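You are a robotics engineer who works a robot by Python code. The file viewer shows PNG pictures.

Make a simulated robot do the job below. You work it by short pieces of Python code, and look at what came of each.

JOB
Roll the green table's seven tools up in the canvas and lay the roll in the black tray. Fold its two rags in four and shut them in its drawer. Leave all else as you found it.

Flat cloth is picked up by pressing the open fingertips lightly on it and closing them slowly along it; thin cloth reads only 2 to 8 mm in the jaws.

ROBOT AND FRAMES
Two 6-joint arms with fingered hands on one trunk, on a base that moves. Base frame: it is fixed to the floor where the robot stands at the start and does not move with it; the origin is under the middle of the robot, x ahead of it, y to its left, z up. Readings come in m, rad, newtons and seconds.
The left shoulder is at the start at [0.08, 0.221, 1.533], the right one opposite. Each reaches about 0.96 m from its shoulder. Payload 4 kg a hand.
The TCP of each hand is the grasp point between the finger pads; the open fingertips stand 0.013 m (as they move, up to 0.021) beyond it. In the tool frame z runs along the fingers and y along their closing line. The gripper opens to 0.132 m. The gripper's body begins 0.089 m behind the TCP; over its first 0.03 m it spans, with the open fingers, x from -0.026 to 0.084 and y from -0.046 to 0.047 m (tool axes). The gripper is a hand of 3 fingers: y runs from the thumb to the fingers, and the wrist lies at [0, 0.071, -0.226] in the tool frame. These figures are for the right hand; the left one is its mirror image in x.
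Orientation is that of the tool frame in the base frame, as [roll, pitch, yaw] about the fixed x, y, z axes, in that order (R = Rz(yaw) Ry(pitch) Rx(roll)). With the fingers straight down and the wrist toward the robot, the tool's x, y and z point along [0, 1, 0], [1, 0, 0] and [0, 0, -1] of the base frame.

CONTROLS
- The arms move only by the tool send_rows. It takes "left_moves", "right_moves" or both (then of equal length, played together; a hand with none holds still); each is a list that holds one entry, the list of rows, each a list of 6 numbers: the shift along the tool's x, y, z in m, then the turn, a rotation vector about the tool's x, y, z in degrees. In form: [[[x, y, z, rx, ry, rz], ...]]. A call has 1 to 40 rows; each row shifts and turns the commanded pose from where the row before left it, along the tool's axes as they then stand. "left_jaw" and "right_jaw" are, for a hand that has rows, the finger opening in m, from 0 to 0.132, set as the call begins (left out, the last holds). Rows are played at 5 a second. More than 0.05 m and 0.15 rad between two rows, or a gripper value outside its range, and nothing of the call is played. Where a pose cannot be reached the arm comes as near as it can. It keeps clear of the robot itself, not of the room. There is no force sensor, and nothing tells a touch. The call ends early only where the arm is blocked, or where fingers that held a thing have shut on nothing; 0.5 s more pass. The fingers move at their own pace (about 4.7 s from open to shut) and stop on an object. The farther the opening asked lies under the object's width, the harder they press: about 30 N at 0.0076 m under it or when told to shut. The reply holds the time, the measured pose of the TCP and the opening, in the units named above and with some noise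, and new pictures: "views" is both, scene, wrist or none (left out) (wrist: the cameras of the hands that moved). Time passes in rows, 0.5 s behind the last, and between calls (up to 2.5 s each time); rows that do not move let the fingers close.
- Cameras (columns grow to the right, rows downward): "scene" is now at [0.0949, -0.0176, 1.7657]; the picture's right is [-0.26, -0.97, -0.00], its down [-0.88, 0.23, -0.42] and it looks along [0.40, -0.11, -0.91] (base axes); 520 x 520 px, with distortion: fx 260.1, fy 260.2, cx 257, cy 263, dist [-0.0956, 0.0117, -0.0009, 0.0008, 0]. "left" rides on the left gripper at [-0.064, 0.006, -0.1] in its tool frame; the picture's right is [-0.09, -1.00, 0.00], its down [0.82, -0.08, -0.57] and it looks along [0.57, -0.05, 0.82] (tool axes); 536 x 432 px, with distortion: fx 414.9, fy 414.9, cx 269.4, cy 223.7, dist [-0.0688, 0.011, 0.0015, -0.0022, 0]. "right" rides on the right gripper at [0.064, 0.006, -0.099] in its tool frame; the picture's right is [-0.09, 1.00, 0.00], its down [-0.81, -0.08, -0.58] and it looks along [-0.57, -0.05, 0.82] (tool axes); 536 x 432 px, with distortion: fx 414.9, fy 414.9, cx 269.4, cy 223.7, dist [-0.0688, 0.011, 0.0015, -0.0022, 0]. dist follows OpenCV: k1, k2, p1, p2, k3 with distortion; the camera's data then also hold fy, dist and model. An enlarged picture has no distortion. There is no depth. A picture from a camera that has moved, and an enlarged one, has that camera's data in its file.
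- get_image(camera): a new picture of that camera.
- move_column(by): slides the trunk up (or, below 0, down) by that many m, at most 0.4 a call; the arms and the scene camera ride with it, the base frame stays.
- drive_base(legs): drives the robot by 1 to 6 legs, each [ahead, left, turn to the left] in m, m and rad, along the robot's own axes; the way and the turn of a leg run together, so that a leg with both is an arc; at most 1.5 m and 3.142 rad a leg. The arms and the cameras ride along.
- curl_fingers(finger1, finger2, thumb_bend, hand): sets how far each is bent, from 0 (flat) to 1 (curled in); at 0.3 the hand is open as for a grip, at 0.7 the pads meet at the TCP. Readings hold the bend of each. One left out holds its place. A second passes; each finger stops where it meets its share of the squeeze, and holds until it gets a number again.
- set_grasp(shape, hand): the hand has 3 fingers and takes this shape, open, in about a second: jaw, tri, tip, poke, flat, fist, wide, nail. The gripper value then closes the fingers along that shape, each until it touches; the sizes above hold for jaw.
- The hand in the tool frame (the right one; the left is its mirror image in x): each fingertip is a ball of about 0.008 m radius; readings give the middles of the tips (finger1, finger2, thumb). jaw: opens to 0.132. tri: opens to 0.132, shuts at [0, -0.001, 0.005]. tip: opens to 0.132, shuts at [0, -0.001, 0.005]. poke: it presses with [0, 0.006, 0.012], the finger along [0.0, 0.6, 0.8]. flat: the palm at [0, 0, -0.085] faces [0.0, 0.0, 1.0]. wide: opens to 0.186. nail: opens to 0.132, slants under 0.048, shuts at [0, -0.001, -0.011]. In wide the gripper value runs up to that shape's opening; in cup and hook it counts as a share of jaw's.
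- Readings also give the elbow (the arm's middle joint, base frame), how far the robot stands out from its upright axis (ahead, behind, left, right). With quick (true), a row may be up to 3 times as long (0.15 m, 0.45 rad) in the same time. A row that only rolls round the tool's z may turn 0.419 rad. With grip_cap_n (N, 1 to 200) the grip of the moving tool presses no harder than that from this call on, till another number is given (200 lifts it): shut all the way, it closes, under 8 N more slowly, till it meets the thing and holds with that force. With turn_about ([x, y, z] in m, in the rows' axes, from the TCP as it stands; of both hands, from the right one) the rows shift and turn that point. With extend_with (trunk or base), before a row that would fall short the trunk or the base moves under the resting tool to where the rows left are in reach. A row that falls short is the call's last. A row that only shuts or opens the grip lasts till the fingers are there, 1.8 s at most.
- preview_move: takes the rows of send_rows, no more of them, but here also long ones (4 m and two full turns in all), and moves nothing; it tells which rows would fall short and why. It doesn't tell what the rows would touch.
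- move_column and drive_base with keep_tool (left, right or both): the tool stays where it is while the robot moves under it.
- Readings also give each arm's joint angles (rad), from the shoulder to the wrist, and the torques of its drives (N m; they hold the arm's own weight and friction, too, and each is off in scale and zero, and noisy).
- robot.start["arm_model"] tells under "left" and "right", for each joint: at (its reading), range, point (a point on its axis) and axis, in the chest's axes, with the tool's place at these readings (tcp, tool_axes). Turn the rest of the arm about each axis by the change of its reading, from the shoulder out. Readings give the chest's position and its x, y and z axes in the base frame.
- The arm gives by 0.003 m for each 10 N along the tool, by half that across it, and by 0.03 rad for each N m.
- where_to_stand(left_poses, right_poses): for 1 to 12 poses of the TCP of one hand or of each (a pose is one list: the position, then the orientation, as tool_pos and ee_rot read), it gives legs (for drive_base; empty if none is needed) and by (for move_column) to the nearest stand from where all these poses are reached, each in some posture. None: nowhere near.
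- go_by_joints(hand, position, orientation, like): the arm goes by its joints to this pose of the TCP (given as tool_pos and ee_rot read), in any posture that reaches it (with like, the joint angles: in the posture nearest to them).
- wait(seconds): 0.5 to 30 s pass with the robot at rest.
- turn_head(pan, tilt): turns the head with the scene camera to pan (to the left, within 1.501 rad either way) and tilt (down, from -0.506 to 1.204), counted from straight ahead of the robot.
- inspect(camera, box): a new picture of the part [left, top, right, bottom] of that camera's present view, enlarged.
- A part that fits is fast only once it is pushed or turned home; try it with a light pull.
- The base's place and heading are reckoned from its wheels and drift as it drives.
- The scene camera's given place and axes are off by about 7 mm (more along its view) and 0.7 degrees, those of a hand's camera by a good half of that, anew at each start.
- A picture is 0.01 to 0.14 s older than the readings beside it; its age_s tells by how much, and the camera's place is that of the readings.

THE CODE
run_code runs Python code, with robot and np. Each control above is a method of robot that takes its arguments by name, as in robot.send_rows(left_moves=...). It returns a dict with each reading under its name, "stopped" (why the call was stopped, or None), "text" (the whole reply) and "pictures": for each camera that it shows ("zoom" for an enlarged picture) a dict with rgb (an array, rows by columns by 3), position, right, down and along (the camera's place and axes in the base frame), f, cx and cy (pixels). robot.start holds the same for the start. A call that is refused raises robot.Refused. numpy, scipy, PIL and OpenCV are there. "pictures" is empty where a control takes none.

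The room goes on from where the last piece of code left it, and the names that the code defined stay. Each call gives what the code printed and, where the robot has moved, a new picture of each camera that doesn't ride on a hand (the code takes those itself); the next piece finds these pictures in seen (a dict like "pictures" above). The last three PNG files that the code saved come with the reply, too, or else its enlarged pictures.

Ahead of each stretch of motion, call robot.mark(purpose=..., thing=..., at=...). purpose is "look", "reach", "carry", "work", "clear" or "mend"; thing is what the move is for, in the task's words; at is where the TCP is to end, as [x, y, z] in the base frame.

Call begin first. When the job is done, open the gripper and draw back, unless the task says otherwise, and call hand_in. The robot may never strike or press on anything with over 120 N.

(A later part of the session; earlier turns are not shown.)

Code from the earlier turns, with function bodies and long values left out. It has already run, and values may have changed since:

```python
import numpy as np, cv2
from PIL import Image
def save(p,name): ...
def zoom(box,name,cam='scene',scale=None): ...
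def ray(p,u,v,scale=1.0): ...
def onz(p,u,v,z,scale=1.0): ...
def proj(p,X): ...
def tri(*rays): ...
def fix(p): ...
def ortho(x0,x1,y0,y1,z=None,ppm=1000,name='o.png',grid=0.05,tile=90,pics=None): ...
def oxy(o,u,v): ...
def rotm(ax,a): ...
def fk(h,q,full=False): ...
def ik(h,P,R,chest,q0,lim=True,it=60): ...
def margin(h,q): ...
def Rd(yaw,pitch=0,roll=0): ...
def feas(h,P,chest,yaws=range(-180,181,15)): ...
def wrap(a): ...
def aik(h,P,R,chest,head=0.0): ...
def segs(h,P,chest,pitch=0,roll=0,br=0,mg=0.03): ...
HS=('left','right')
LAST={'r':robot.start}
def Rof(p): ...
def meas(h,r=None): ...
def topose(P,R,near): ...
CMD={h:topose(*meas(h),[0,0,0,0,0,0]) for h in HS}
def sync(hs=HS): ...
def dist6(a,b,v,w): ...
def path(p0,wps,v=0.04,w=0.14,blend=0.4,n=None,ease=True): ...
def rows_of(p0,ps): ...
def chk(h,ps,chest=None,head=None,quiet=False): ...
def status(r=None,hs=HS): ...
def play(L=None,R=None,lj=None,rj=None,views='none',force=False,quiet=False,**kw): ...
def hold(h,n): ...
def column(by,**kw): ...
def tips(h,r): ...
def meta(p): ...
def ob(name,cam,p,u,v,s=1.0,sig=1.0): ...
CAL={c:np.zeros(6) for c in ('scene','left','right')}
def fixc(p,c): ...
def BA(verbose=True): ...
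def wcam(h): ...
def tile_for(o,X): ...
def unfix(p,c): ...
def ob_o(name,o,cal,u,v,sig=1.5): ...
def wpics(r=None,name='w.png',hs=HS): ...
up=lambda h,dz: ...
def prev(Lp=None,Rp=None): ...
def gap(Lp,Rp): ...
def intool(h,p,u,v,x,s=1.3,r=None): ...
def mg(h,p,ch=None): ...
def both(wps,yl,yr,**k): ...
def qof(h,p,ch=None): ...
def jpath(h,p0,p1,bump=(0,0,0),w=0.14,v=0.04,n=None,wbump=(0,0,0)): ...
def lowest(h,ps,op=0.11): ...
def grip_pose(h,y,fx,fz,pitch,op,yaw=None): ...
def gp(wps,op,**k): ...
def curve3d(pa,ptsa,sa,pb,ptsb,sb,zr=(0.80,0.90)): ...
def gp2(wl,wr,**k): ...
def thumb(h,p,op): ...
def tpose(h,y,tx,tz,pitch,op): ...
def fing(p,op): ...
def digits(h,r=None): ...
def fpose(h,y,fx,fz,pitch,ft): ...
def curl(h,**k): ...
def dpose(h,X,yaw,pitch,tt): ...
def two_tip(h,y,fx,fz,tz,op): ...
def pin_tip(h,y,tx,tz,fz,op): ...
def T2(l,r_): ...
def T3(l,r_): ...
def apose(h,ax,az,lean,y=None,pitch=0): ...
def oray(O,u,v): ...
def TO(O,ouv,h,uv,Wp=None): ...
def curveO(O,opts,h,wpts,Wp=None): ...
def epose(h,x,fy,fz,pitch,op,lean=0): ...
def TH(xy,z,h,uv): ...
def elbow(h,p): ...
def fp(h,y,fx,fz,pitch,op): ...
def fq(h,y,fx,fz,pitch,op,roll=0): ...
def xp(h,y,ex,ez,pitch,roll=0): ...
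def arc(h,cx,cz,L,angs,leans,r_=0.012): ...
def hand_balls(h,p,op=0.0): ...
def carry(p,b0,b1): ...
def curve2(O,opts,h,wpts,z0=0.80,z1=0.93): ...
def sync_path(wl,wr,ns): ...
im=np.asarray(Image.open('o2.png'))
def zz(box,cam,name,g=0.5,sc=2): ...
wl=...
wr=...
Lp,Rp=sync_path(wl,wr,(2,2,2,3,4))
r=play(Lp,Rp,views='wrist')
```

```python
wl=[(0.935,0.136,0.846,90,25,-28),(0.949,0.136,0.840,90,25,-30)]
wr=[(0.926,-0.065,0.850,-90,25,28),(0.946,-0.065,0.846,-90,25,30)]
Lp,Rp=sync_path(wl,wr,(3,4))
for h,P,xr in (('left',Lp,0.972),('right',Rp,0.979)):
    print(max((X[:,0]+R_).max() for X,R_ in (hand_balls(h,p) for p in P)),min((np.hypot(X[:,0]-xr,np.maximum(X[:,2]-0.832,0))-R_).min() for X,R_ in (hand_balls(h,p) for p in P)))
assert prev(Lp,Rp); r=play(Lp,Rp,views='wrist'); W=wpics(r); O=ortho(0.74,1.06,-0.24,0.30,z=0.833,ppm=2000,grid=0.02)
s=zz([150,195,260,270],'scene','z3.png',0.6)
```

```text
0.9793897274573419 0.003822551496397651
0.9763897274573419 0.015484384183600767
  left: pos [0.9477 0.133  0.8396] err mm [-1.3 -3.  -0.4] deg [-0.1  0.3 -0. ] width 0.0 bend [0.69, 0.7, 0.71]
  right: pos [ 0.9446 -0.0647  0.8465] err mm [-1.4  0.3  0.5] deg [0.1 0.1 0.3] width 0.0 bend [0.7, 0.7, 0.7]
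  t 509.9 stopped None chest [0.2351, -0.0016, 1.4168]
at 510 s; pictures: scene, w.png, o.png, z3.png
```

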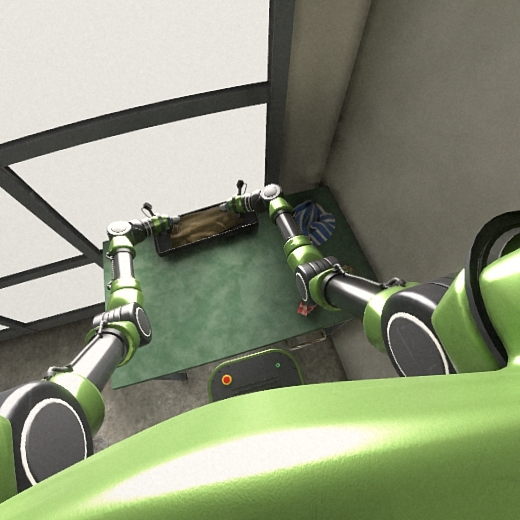

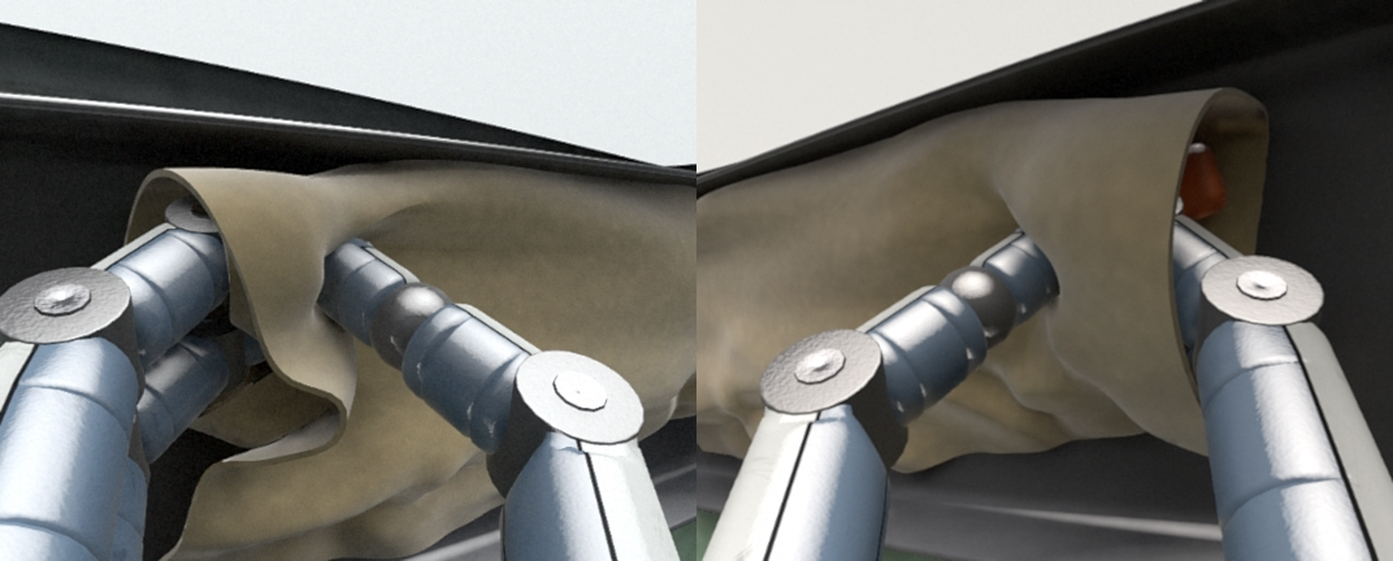

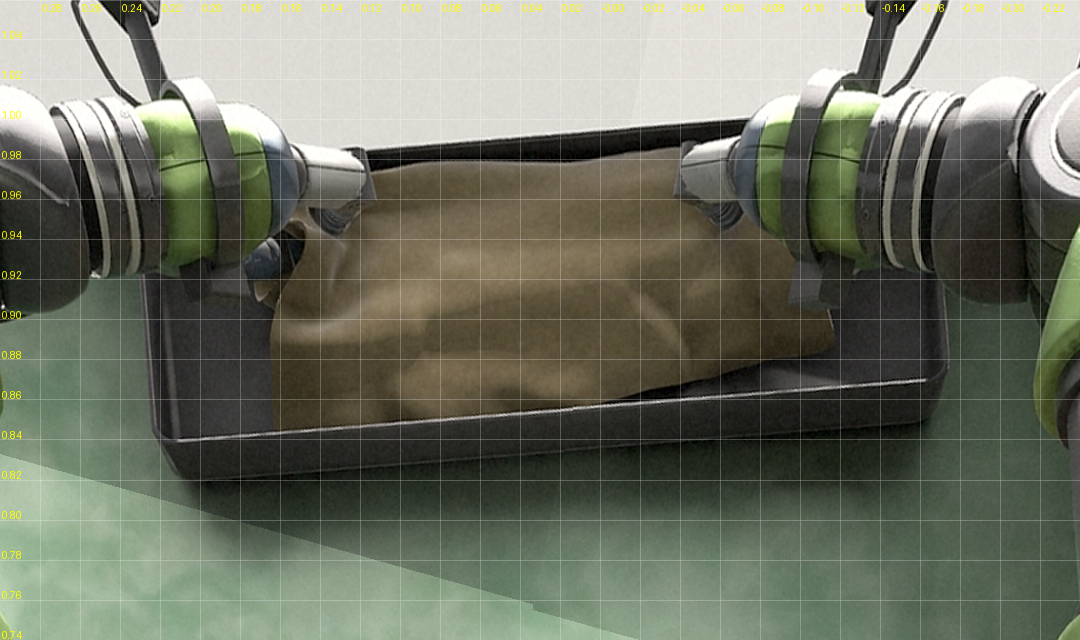

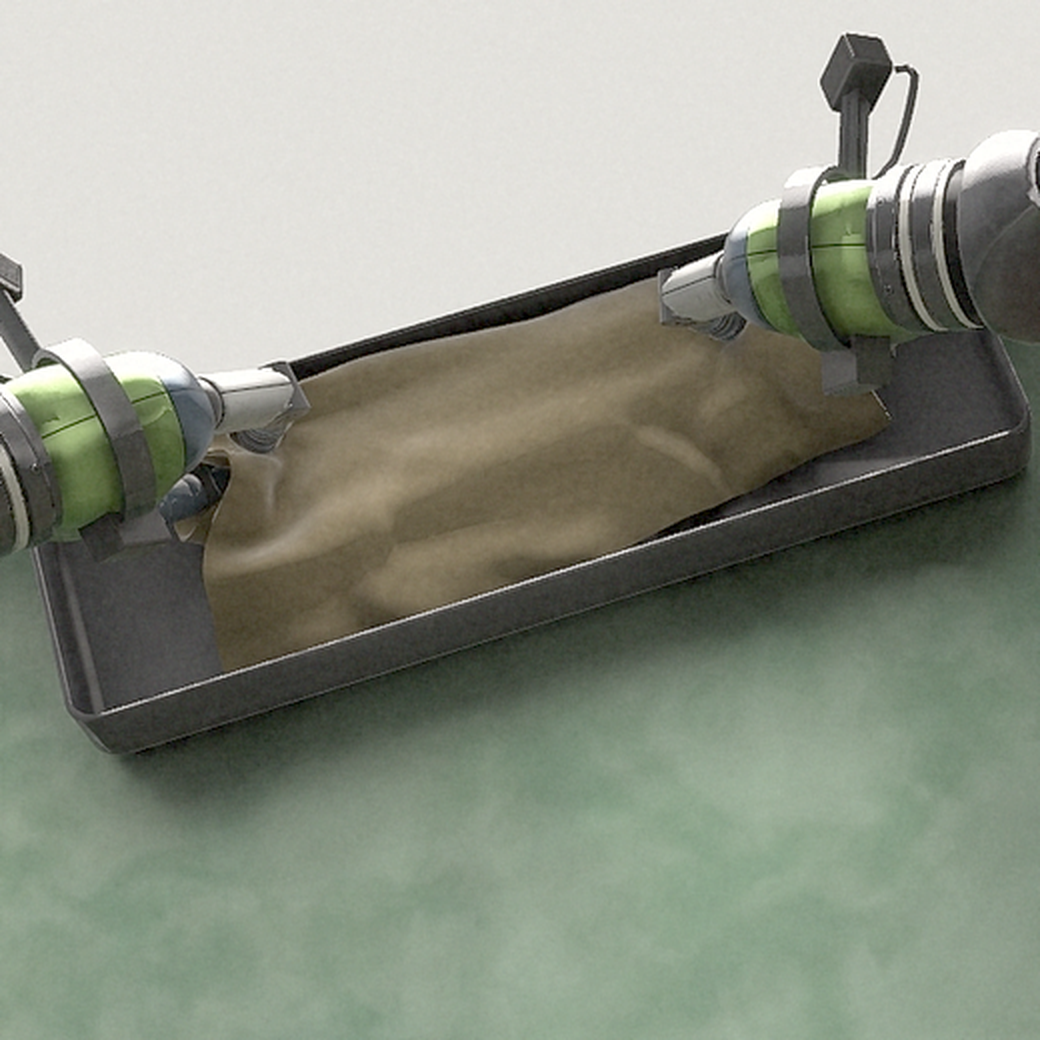

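```python
wl=[(0.938,0.136,0.872,90,24,-34),(0.915,0.137,0.897,90,24,-42),(0.880,0.137,0.902,90,24,-44),(0.856,0.137,0.893,90,24,-46)]
wr=[(0.936,-0.065,0.863,-90,24,36),(0.912,-0.063,0.865,-90,24,44),(0.885,-0.062,0.865,-90,24,46),(0.868,-0.063,0.866,-90,24,46)]
Lp,Rp=sync_path(wl,wr,(3,3,4,4))
assert prev(Lp,Rp); r=play(Lp,Rp,views='wrist'); W=wpics(r); O=ortho(0.74,1.06,-0.24,0.30,z=0.833,ppm=2000,grid=0.02)
Z1=zz([90,200,340,380],'left','z.png')
```

```text
left: pos [0.8558 0.1332 0.8929] err mm [-0.2 -3.8 -0.1] deg [-0.4  0.3 -0.1] width 0.0 bend [0.69, 0.7, 0.71]
  right: pos [ 0.8666 -0.0623  0.8657] err mm [-1.4  0.7 -0.3] deg [-0.1  0.1  0.1] width 0.0 bend [0.7, 0.69, 0.7]
  t 513.3 stopped None chest [0.2345, -0.0018, 1.4167]
at 513 s; pictures: scene, w.png, o.png, z.png
```

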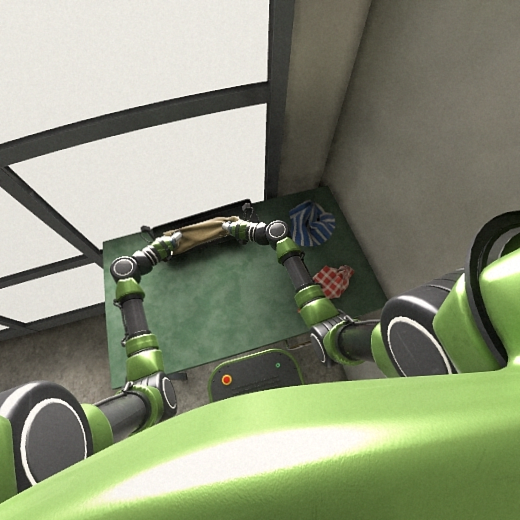

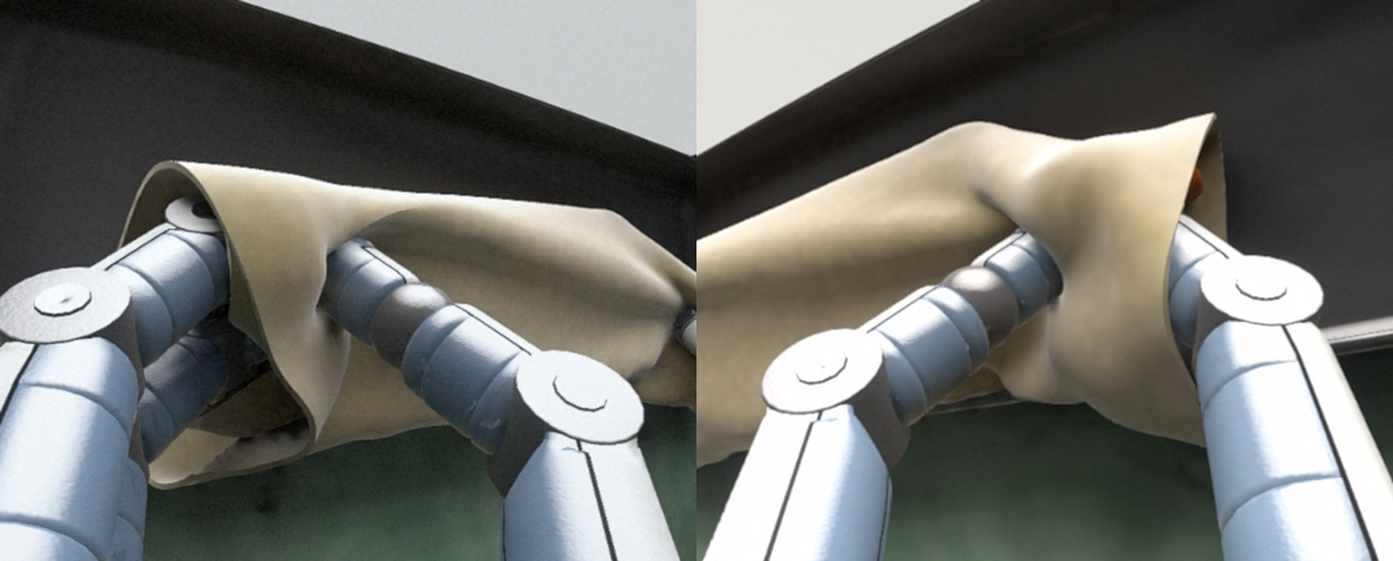

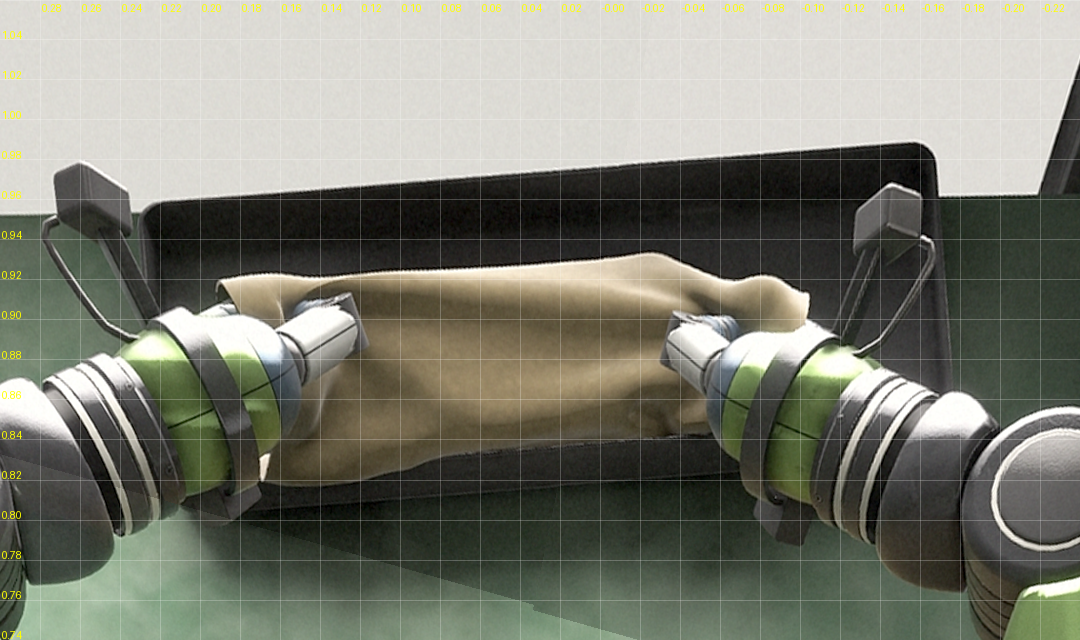

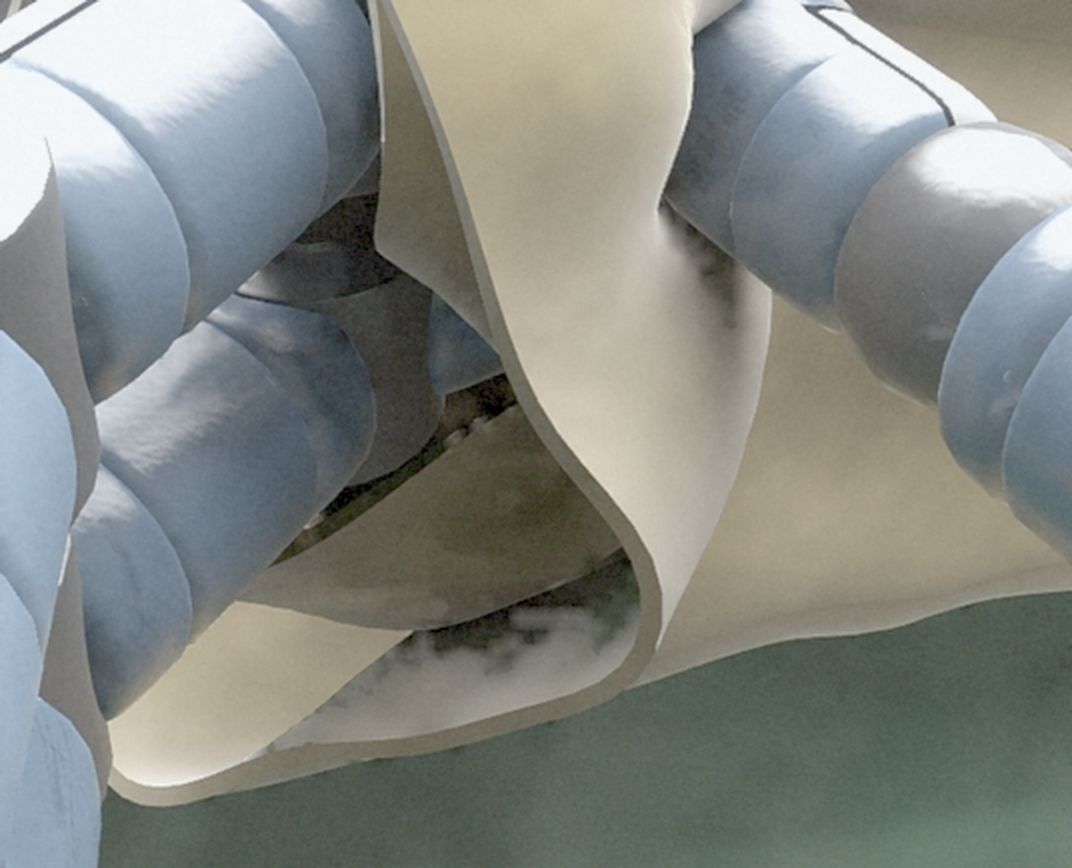

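```python
wl=[(0.856,0.137,0.879,90,24,-46),(0.859,0.137,0.864,90,24,-44),(0.863,0.137,0.852,90,24,-38)]
wr=[(0.868,-0.064,0.863,-90,24,46),(0.870,-0.065,0.857,-90,24,44),(0.873,-0.065,0.850,-90,24,38)]
Lp,Rp=sync_path(wl,wr,(2,3,3))
for h,P,xr in (('left',Lp,0.822),('right',Rp,0.845)):
    print(min((np.hypot(X[:,0]-xr,X[:,2]-0.832)-R_).min() for X,R_ in (hand_balls(h,p) for p in P)))
assert prev(Lp,Rp); r=play(Lp,Rp,views='wrist'); W=wpics(r); O=ortho(0.74,1.06,-0.24,0.30,z=0.833,ppm=2000,grid=0.02)
Z1=zz([90,200,340,380],'left','z.png')
```

```text
0.011743968577817709
0.0030690938576031224
  left: pos [0.8628 0.1335 0.852 ] err mm [-0.2 -3.5  0. ] deg [-0.1  0.2  0. ] width 0.0 bend [0.69, 0.7, 0.71]
  right: pos [ 0.8724 -0.0647  0.851 ] err mm [-0.6  0.3  1. ] deg [ 0.  -0.2  0.3] width 0.0 bend [0.7, 0.69, 0.7]
  t 515.5 stopped None chest [0.2348, -0.0016, 1.4168]
at 516 s; pictures: scene, w.png, o.png, z.png
```

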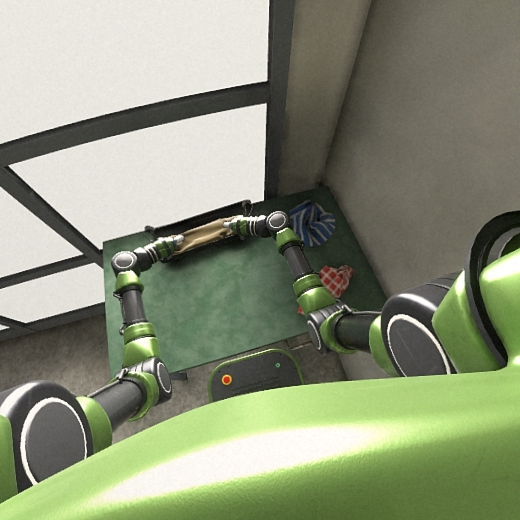

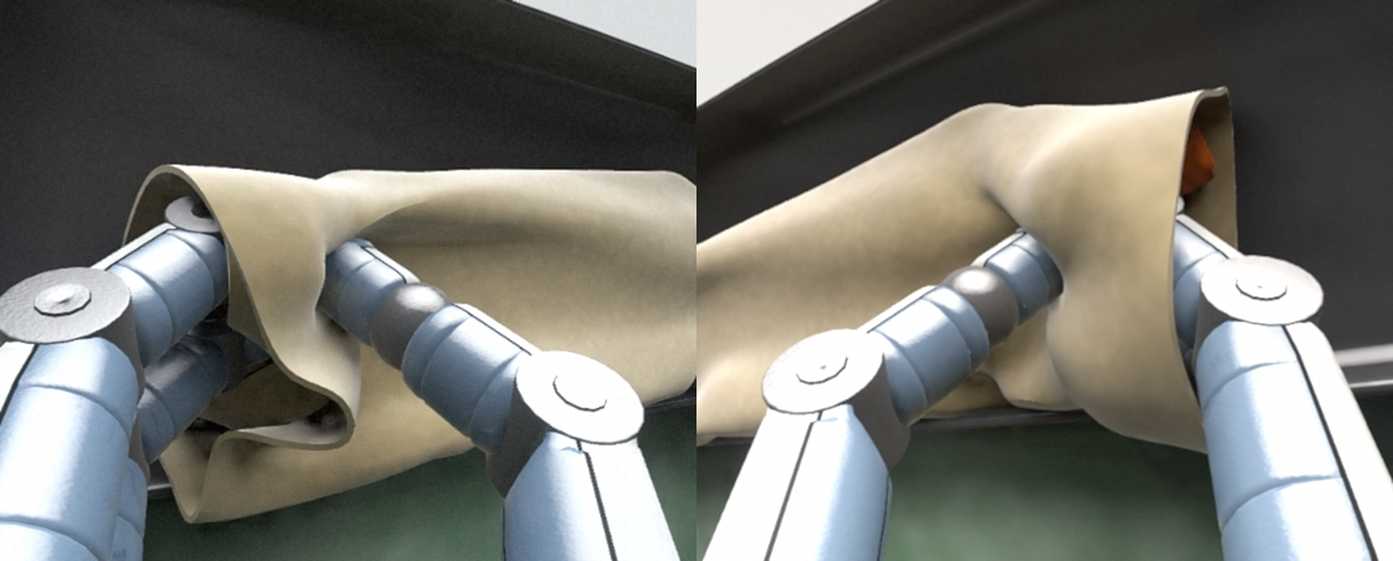

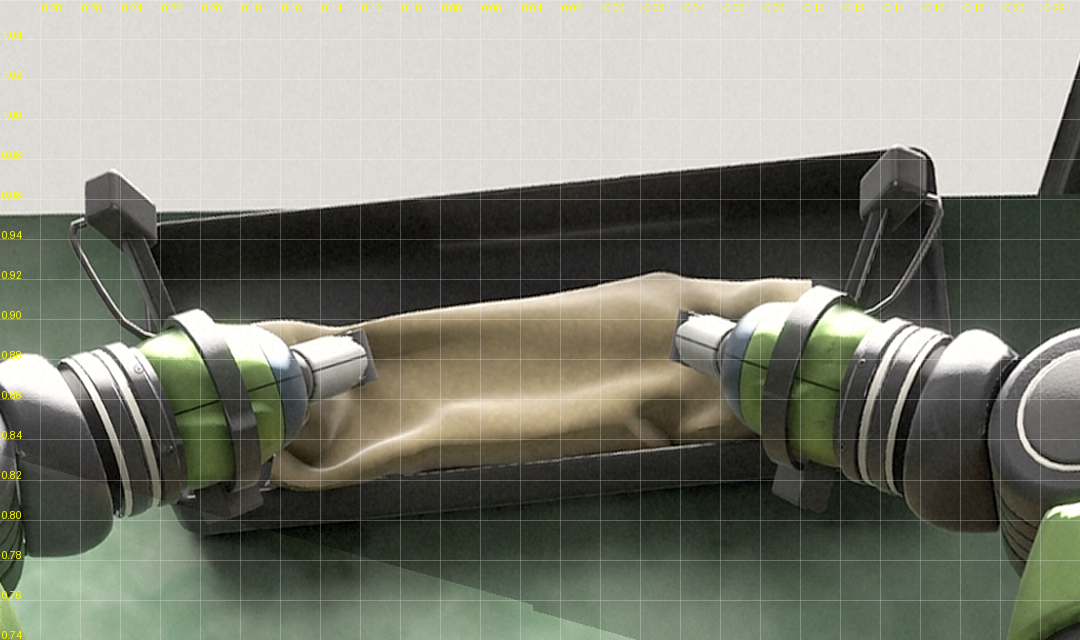

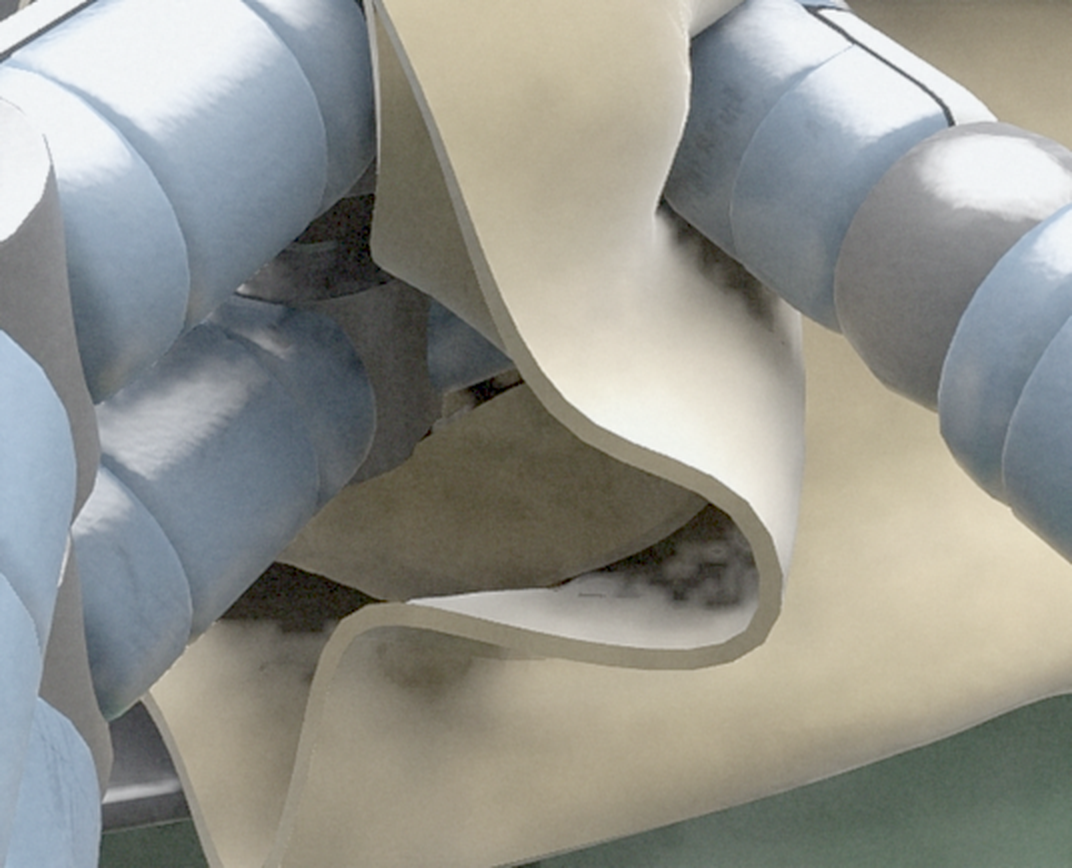

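```python
print(robot.mark(purpose='work',thing='roll',at=[0.872,0.137,0.848]))
wl=[(0.865,0.137,0.858,90,23,-20),(0.870,0.137,0.857,90,22,-4),(0.873,0.137,0.848,90,22,4)]
wr=[(0.876,-0.065,0.855,-90,23,20),(0.882,-0.065,0.854,-90,22,4),(0.885,-0.065,0.848,-90,22,-2)]
Lp,Rp=sync_path(wl,wr,(4,4,2)); chk('left',Lp); chk('right',Rp)
for h,P in (('left',Lp),('right',Rp)): print(max((X[:,0]+R_).max() for X,R_ in (hand_balls(h,p) for p in P)))
assert prev(Lp,Rp); r=play(Lp,Rp,views='wrist'); W=wpics(r); O=ortho(0.74,1.06,-0.24,0.30,z=0.833,ppm=2000,grid=0.02)
s=zz([150,195,260,270],'scene','z3.png',0.6)
```

```text
{'pictures': {}}
  chk left: 10 rows, min margin 0.38 at row 9 [ 0.873  0.137  0.848 90.    22.     4.   ], max joint step 0.16
  chk right: 10 rows, min margin 0.52 at row 9 [  0.885  -0.065   0.848 -90.     22.     -2.   ], max joint step 0.13
0.9721587851608012
0.9806230233910611
  left: pos [0.8732 0.1333 0.8476] err mm [ 0.2 -3.7 -0.4] deg [-0.4  0.4  0.2] width 0.0 bend [0.69, 0.7, 0.71]
  right: pos [ 0.8848 -0.0646  0.848 ] err mm [-0.2  0.4  0. ] deg [ 0.2 -0.  -0.1] width 0.0 bend [0.7, 0.69, 0.7]
  t 518.2 stopped None chest [0.2364, -0.0015, 1.4167]
at 518 s; pictures: scene, w.png, o.png, z3.png
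```

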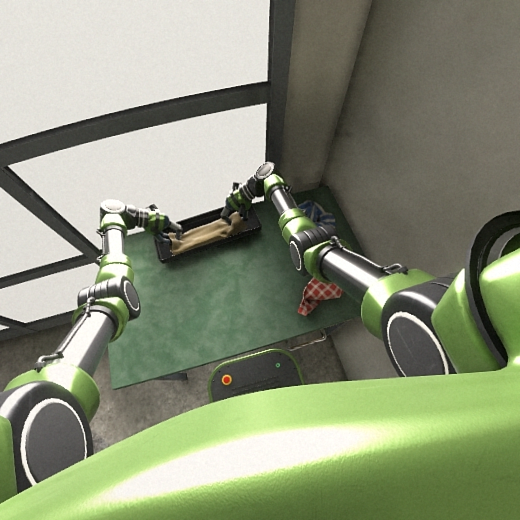

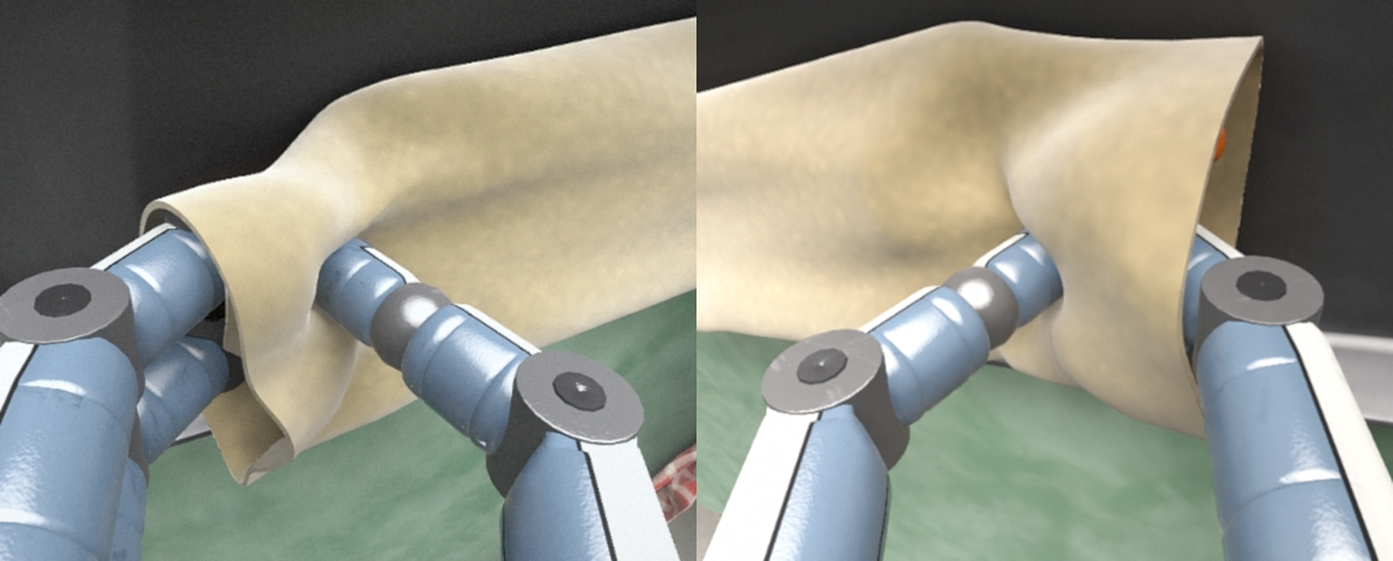

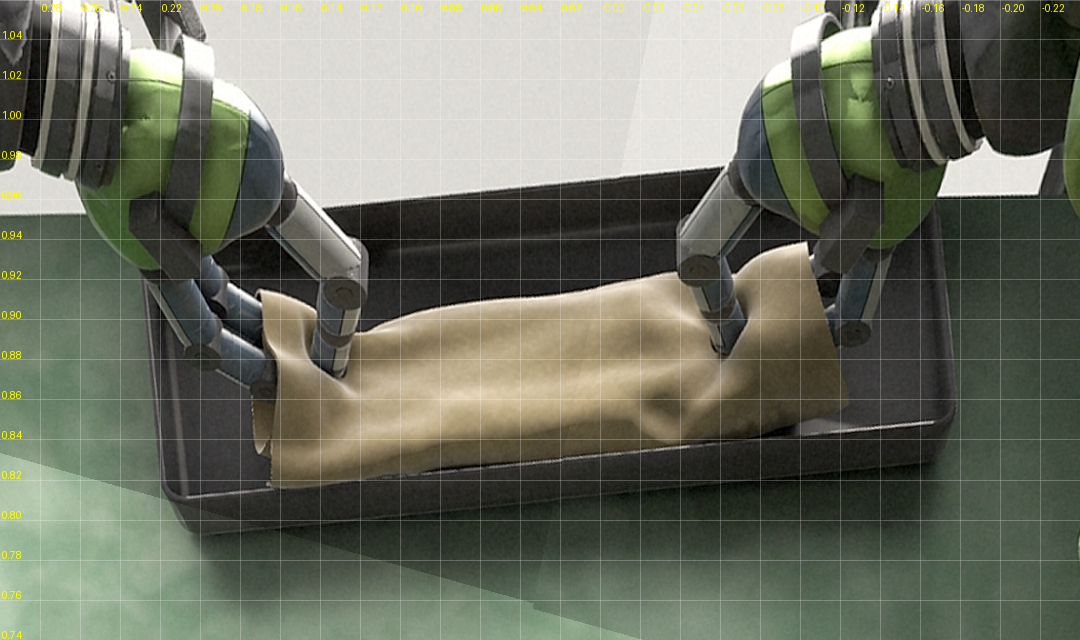

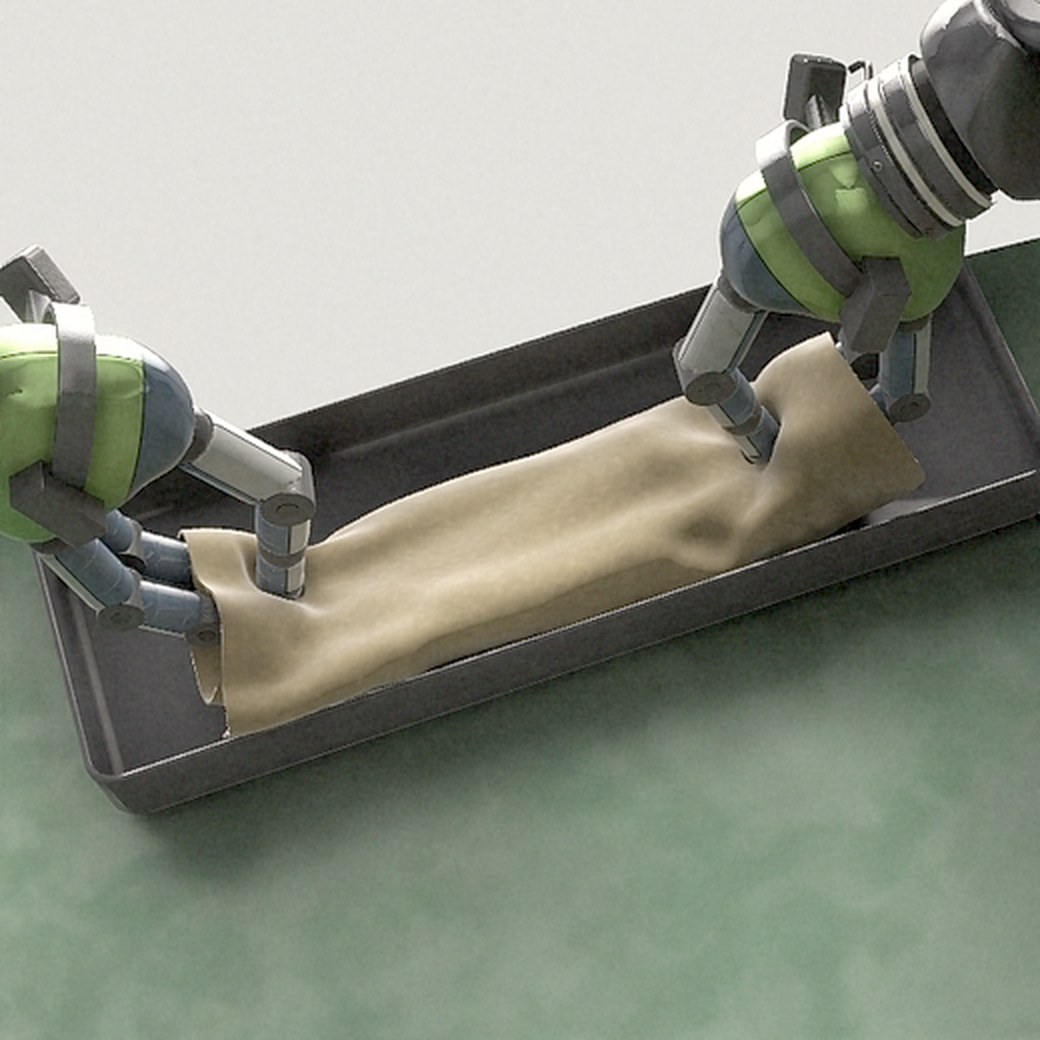

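```python
import inspect as _i
O=ortho(0.72,1.02,-0.25,0.30,z=0.84,ppm=1800)
W=wpics()
status()
for h in HS: print(h,np.round(tips(h,LAST['r']),4))
```

```text
(p0, wps, v=0.04, w=0.14, blend=0.4, n=None, ease=True)
  left: pos [0.8732 0.1333 0.8476] err mm [ 0.2 -3.7 -0.4] deg [-0.4  0.4  0.2] width 0.0 bend [0.69, 0.7, 0.71]
  right: pos [ 0.8848 -0.0646  0.848 ] err mm [-0.2  0.4  0. ] deg [ 0.2 -0.  -0.1] width 0.0 bend [0.7, 0.69, 0.7]
  t 518.2 stopped None chest [0.2364, -0.0015, 1.4167]
left [[0.8845 0.1398 0.837 ]
 [0.8606 0.141  0.8416]
 [0.8736 0.1315 0.8465]]
right [[ 0.8967 -0.0684  0.8387]
 [ 0.8738 -0.0752  0.8426]
 [ 0.8841 -0.0636  0.845 ]]
at 518 s; pictures: o.png, w.png
```

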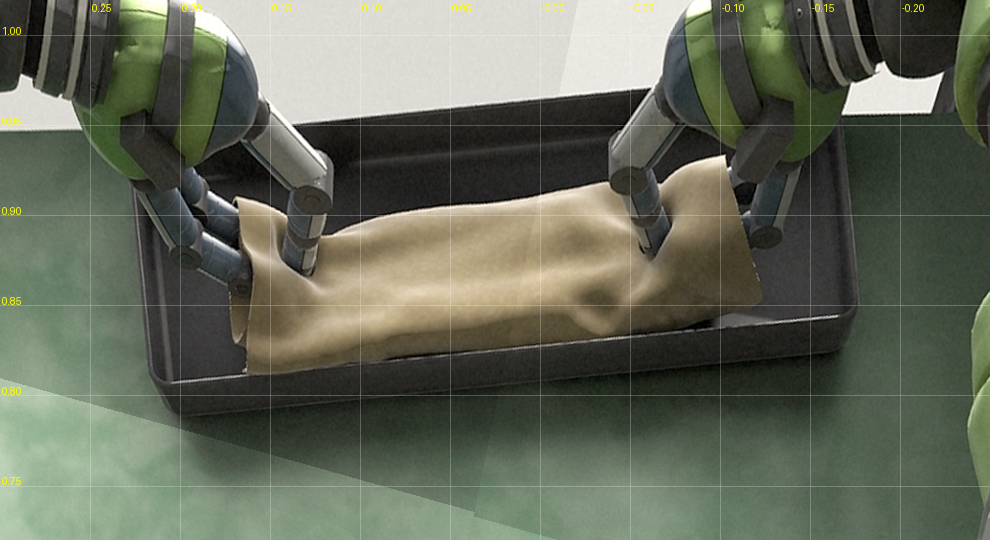

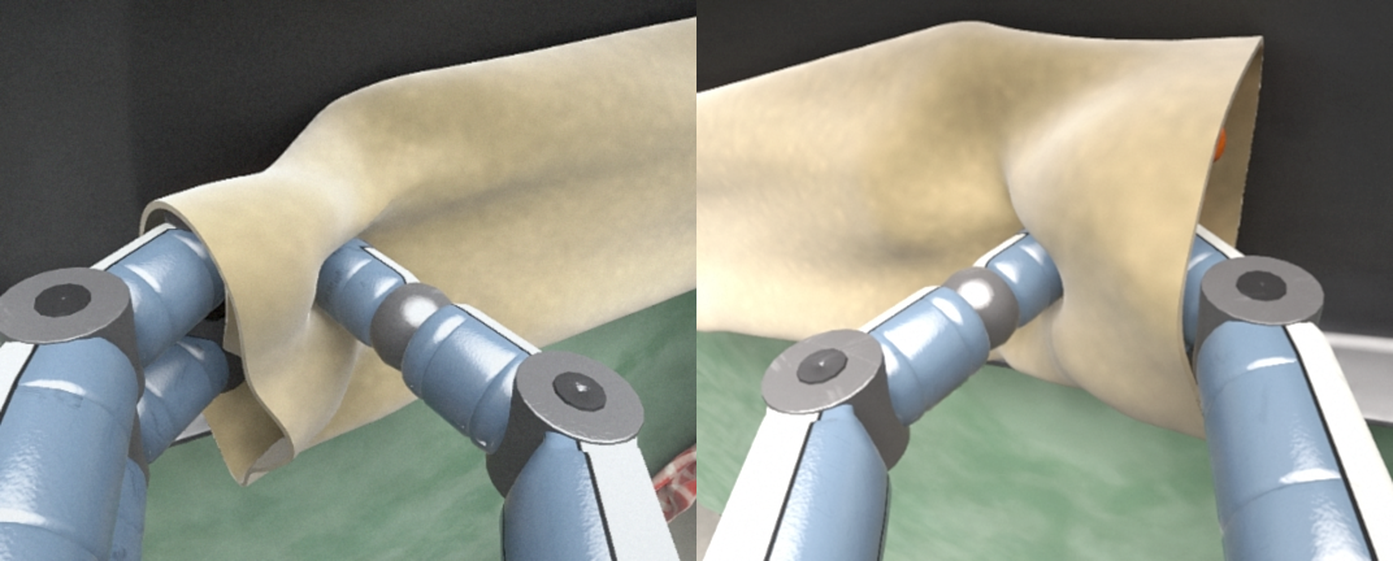

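```python
l0=CMD['left'].copy(); r0=CMD['right'].copy()
l1=l0+[0,-0.003,0.002,0,0,0]; r1=r0+[0,-0.001,0.002,0,0,0]
l2=l0+[0,0.016,0.012,0,0,0]; r2=r0+[0,-0.030,0.013,0,0,0]
l3=l2+[0,0.008,0.02,0,-3,0]; r3=r2+[0,-0.008,0.02,0,-3,0]
l4=l3+[-0.005,0.012,0.05,0,-6,0]; r4=r3+[-0.005,-0.008,0.05,0,-6,0]
Lp,Rp=sync_path([l1,l2,l3,l4],[r1,r2,r3,r4],[3,10,3,3])
assert prev(Lp,Rp)
print(lowest('left',Lp,0.06),lowest('right',Rp,0.07))
robot.mark(purpose='clear',thing='the roll in the black tray',at=[float(v) for v in r4[:3]])
r=play(Lp,Rp,lj=0.06,rj=0.07,views='wrist')
W=wpics(r)
O=ortho(0.72,1.02,-0.25,0.30,z=0.84,ppm=1800)
```

```text
{'zmin': array([0.821, 0.822, 0.822, 0.823, 0.824, 0.825, 0.826, 0.827, 0.828, 0.829, 0.83 , 0.831, 0.832, 0.84 , 0.847, 0.854, 0.872, 0.89 , 0.908]), 'xmax': np.float64(0.9701587851608012), 'ymin': np.float64(0.07353966928593343)} {'zmin': array([0.82 , 0.82 , 0.821, 0.822, 0.823, 0.824, 0.825, 0.826, 0.827, 0.829, 0.83 , 0.831, 0.832, 0.839, 0.847, 0.854, 0.872, 0.89 , 0.908]), 'xmax': np.float64(0.9786230233910611), 'ymin': np.float64(-0.3104395705376079)}
  left: pos [0.8677 0.1704 0.9285] err mm [-0.3 -2.6 -1.5] deg [-0.3  0.4  0.3] width 0.0605 bend [0.52, 0.52, 0.52]
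  right: pos [ 0.879  -0.1113  0.9302] err mm [-1.  -0.3 -0.8] deg [-0.1 -0.2  0.1] width 0.0701 bend [0.48, 0.49, 0.49]
  t 522.6 stopped None chest [0.2359, -0.0017, 1.4167]
at 523 s; pictures: scene, w.png, o.png
```

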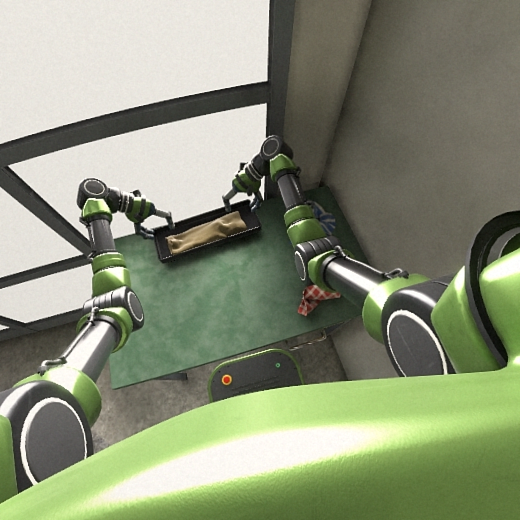

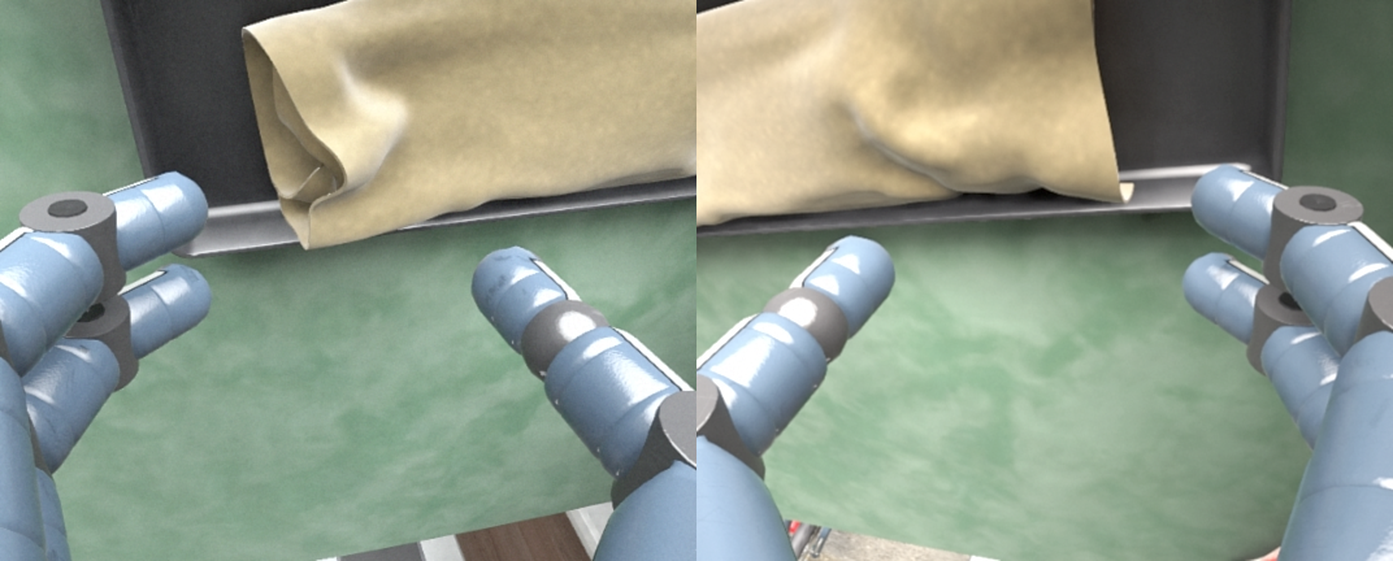

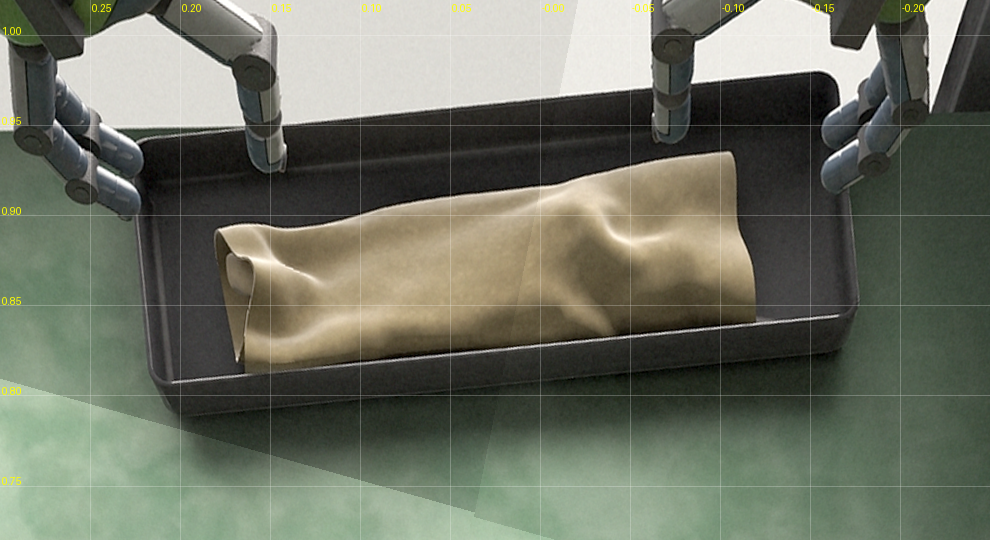

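```python
zl=zz([120,0,536,240],'left','zl.png',0.7,1)
zr=zz([0,0,420,240],'right','zr.png',0.7,1)
O=ortho(0.40,1.0,-0.55,-0.12,z=0.81,ppm=1800)
```

```text
at 523 s; pictures: zl.png, zr.png, o.png
```

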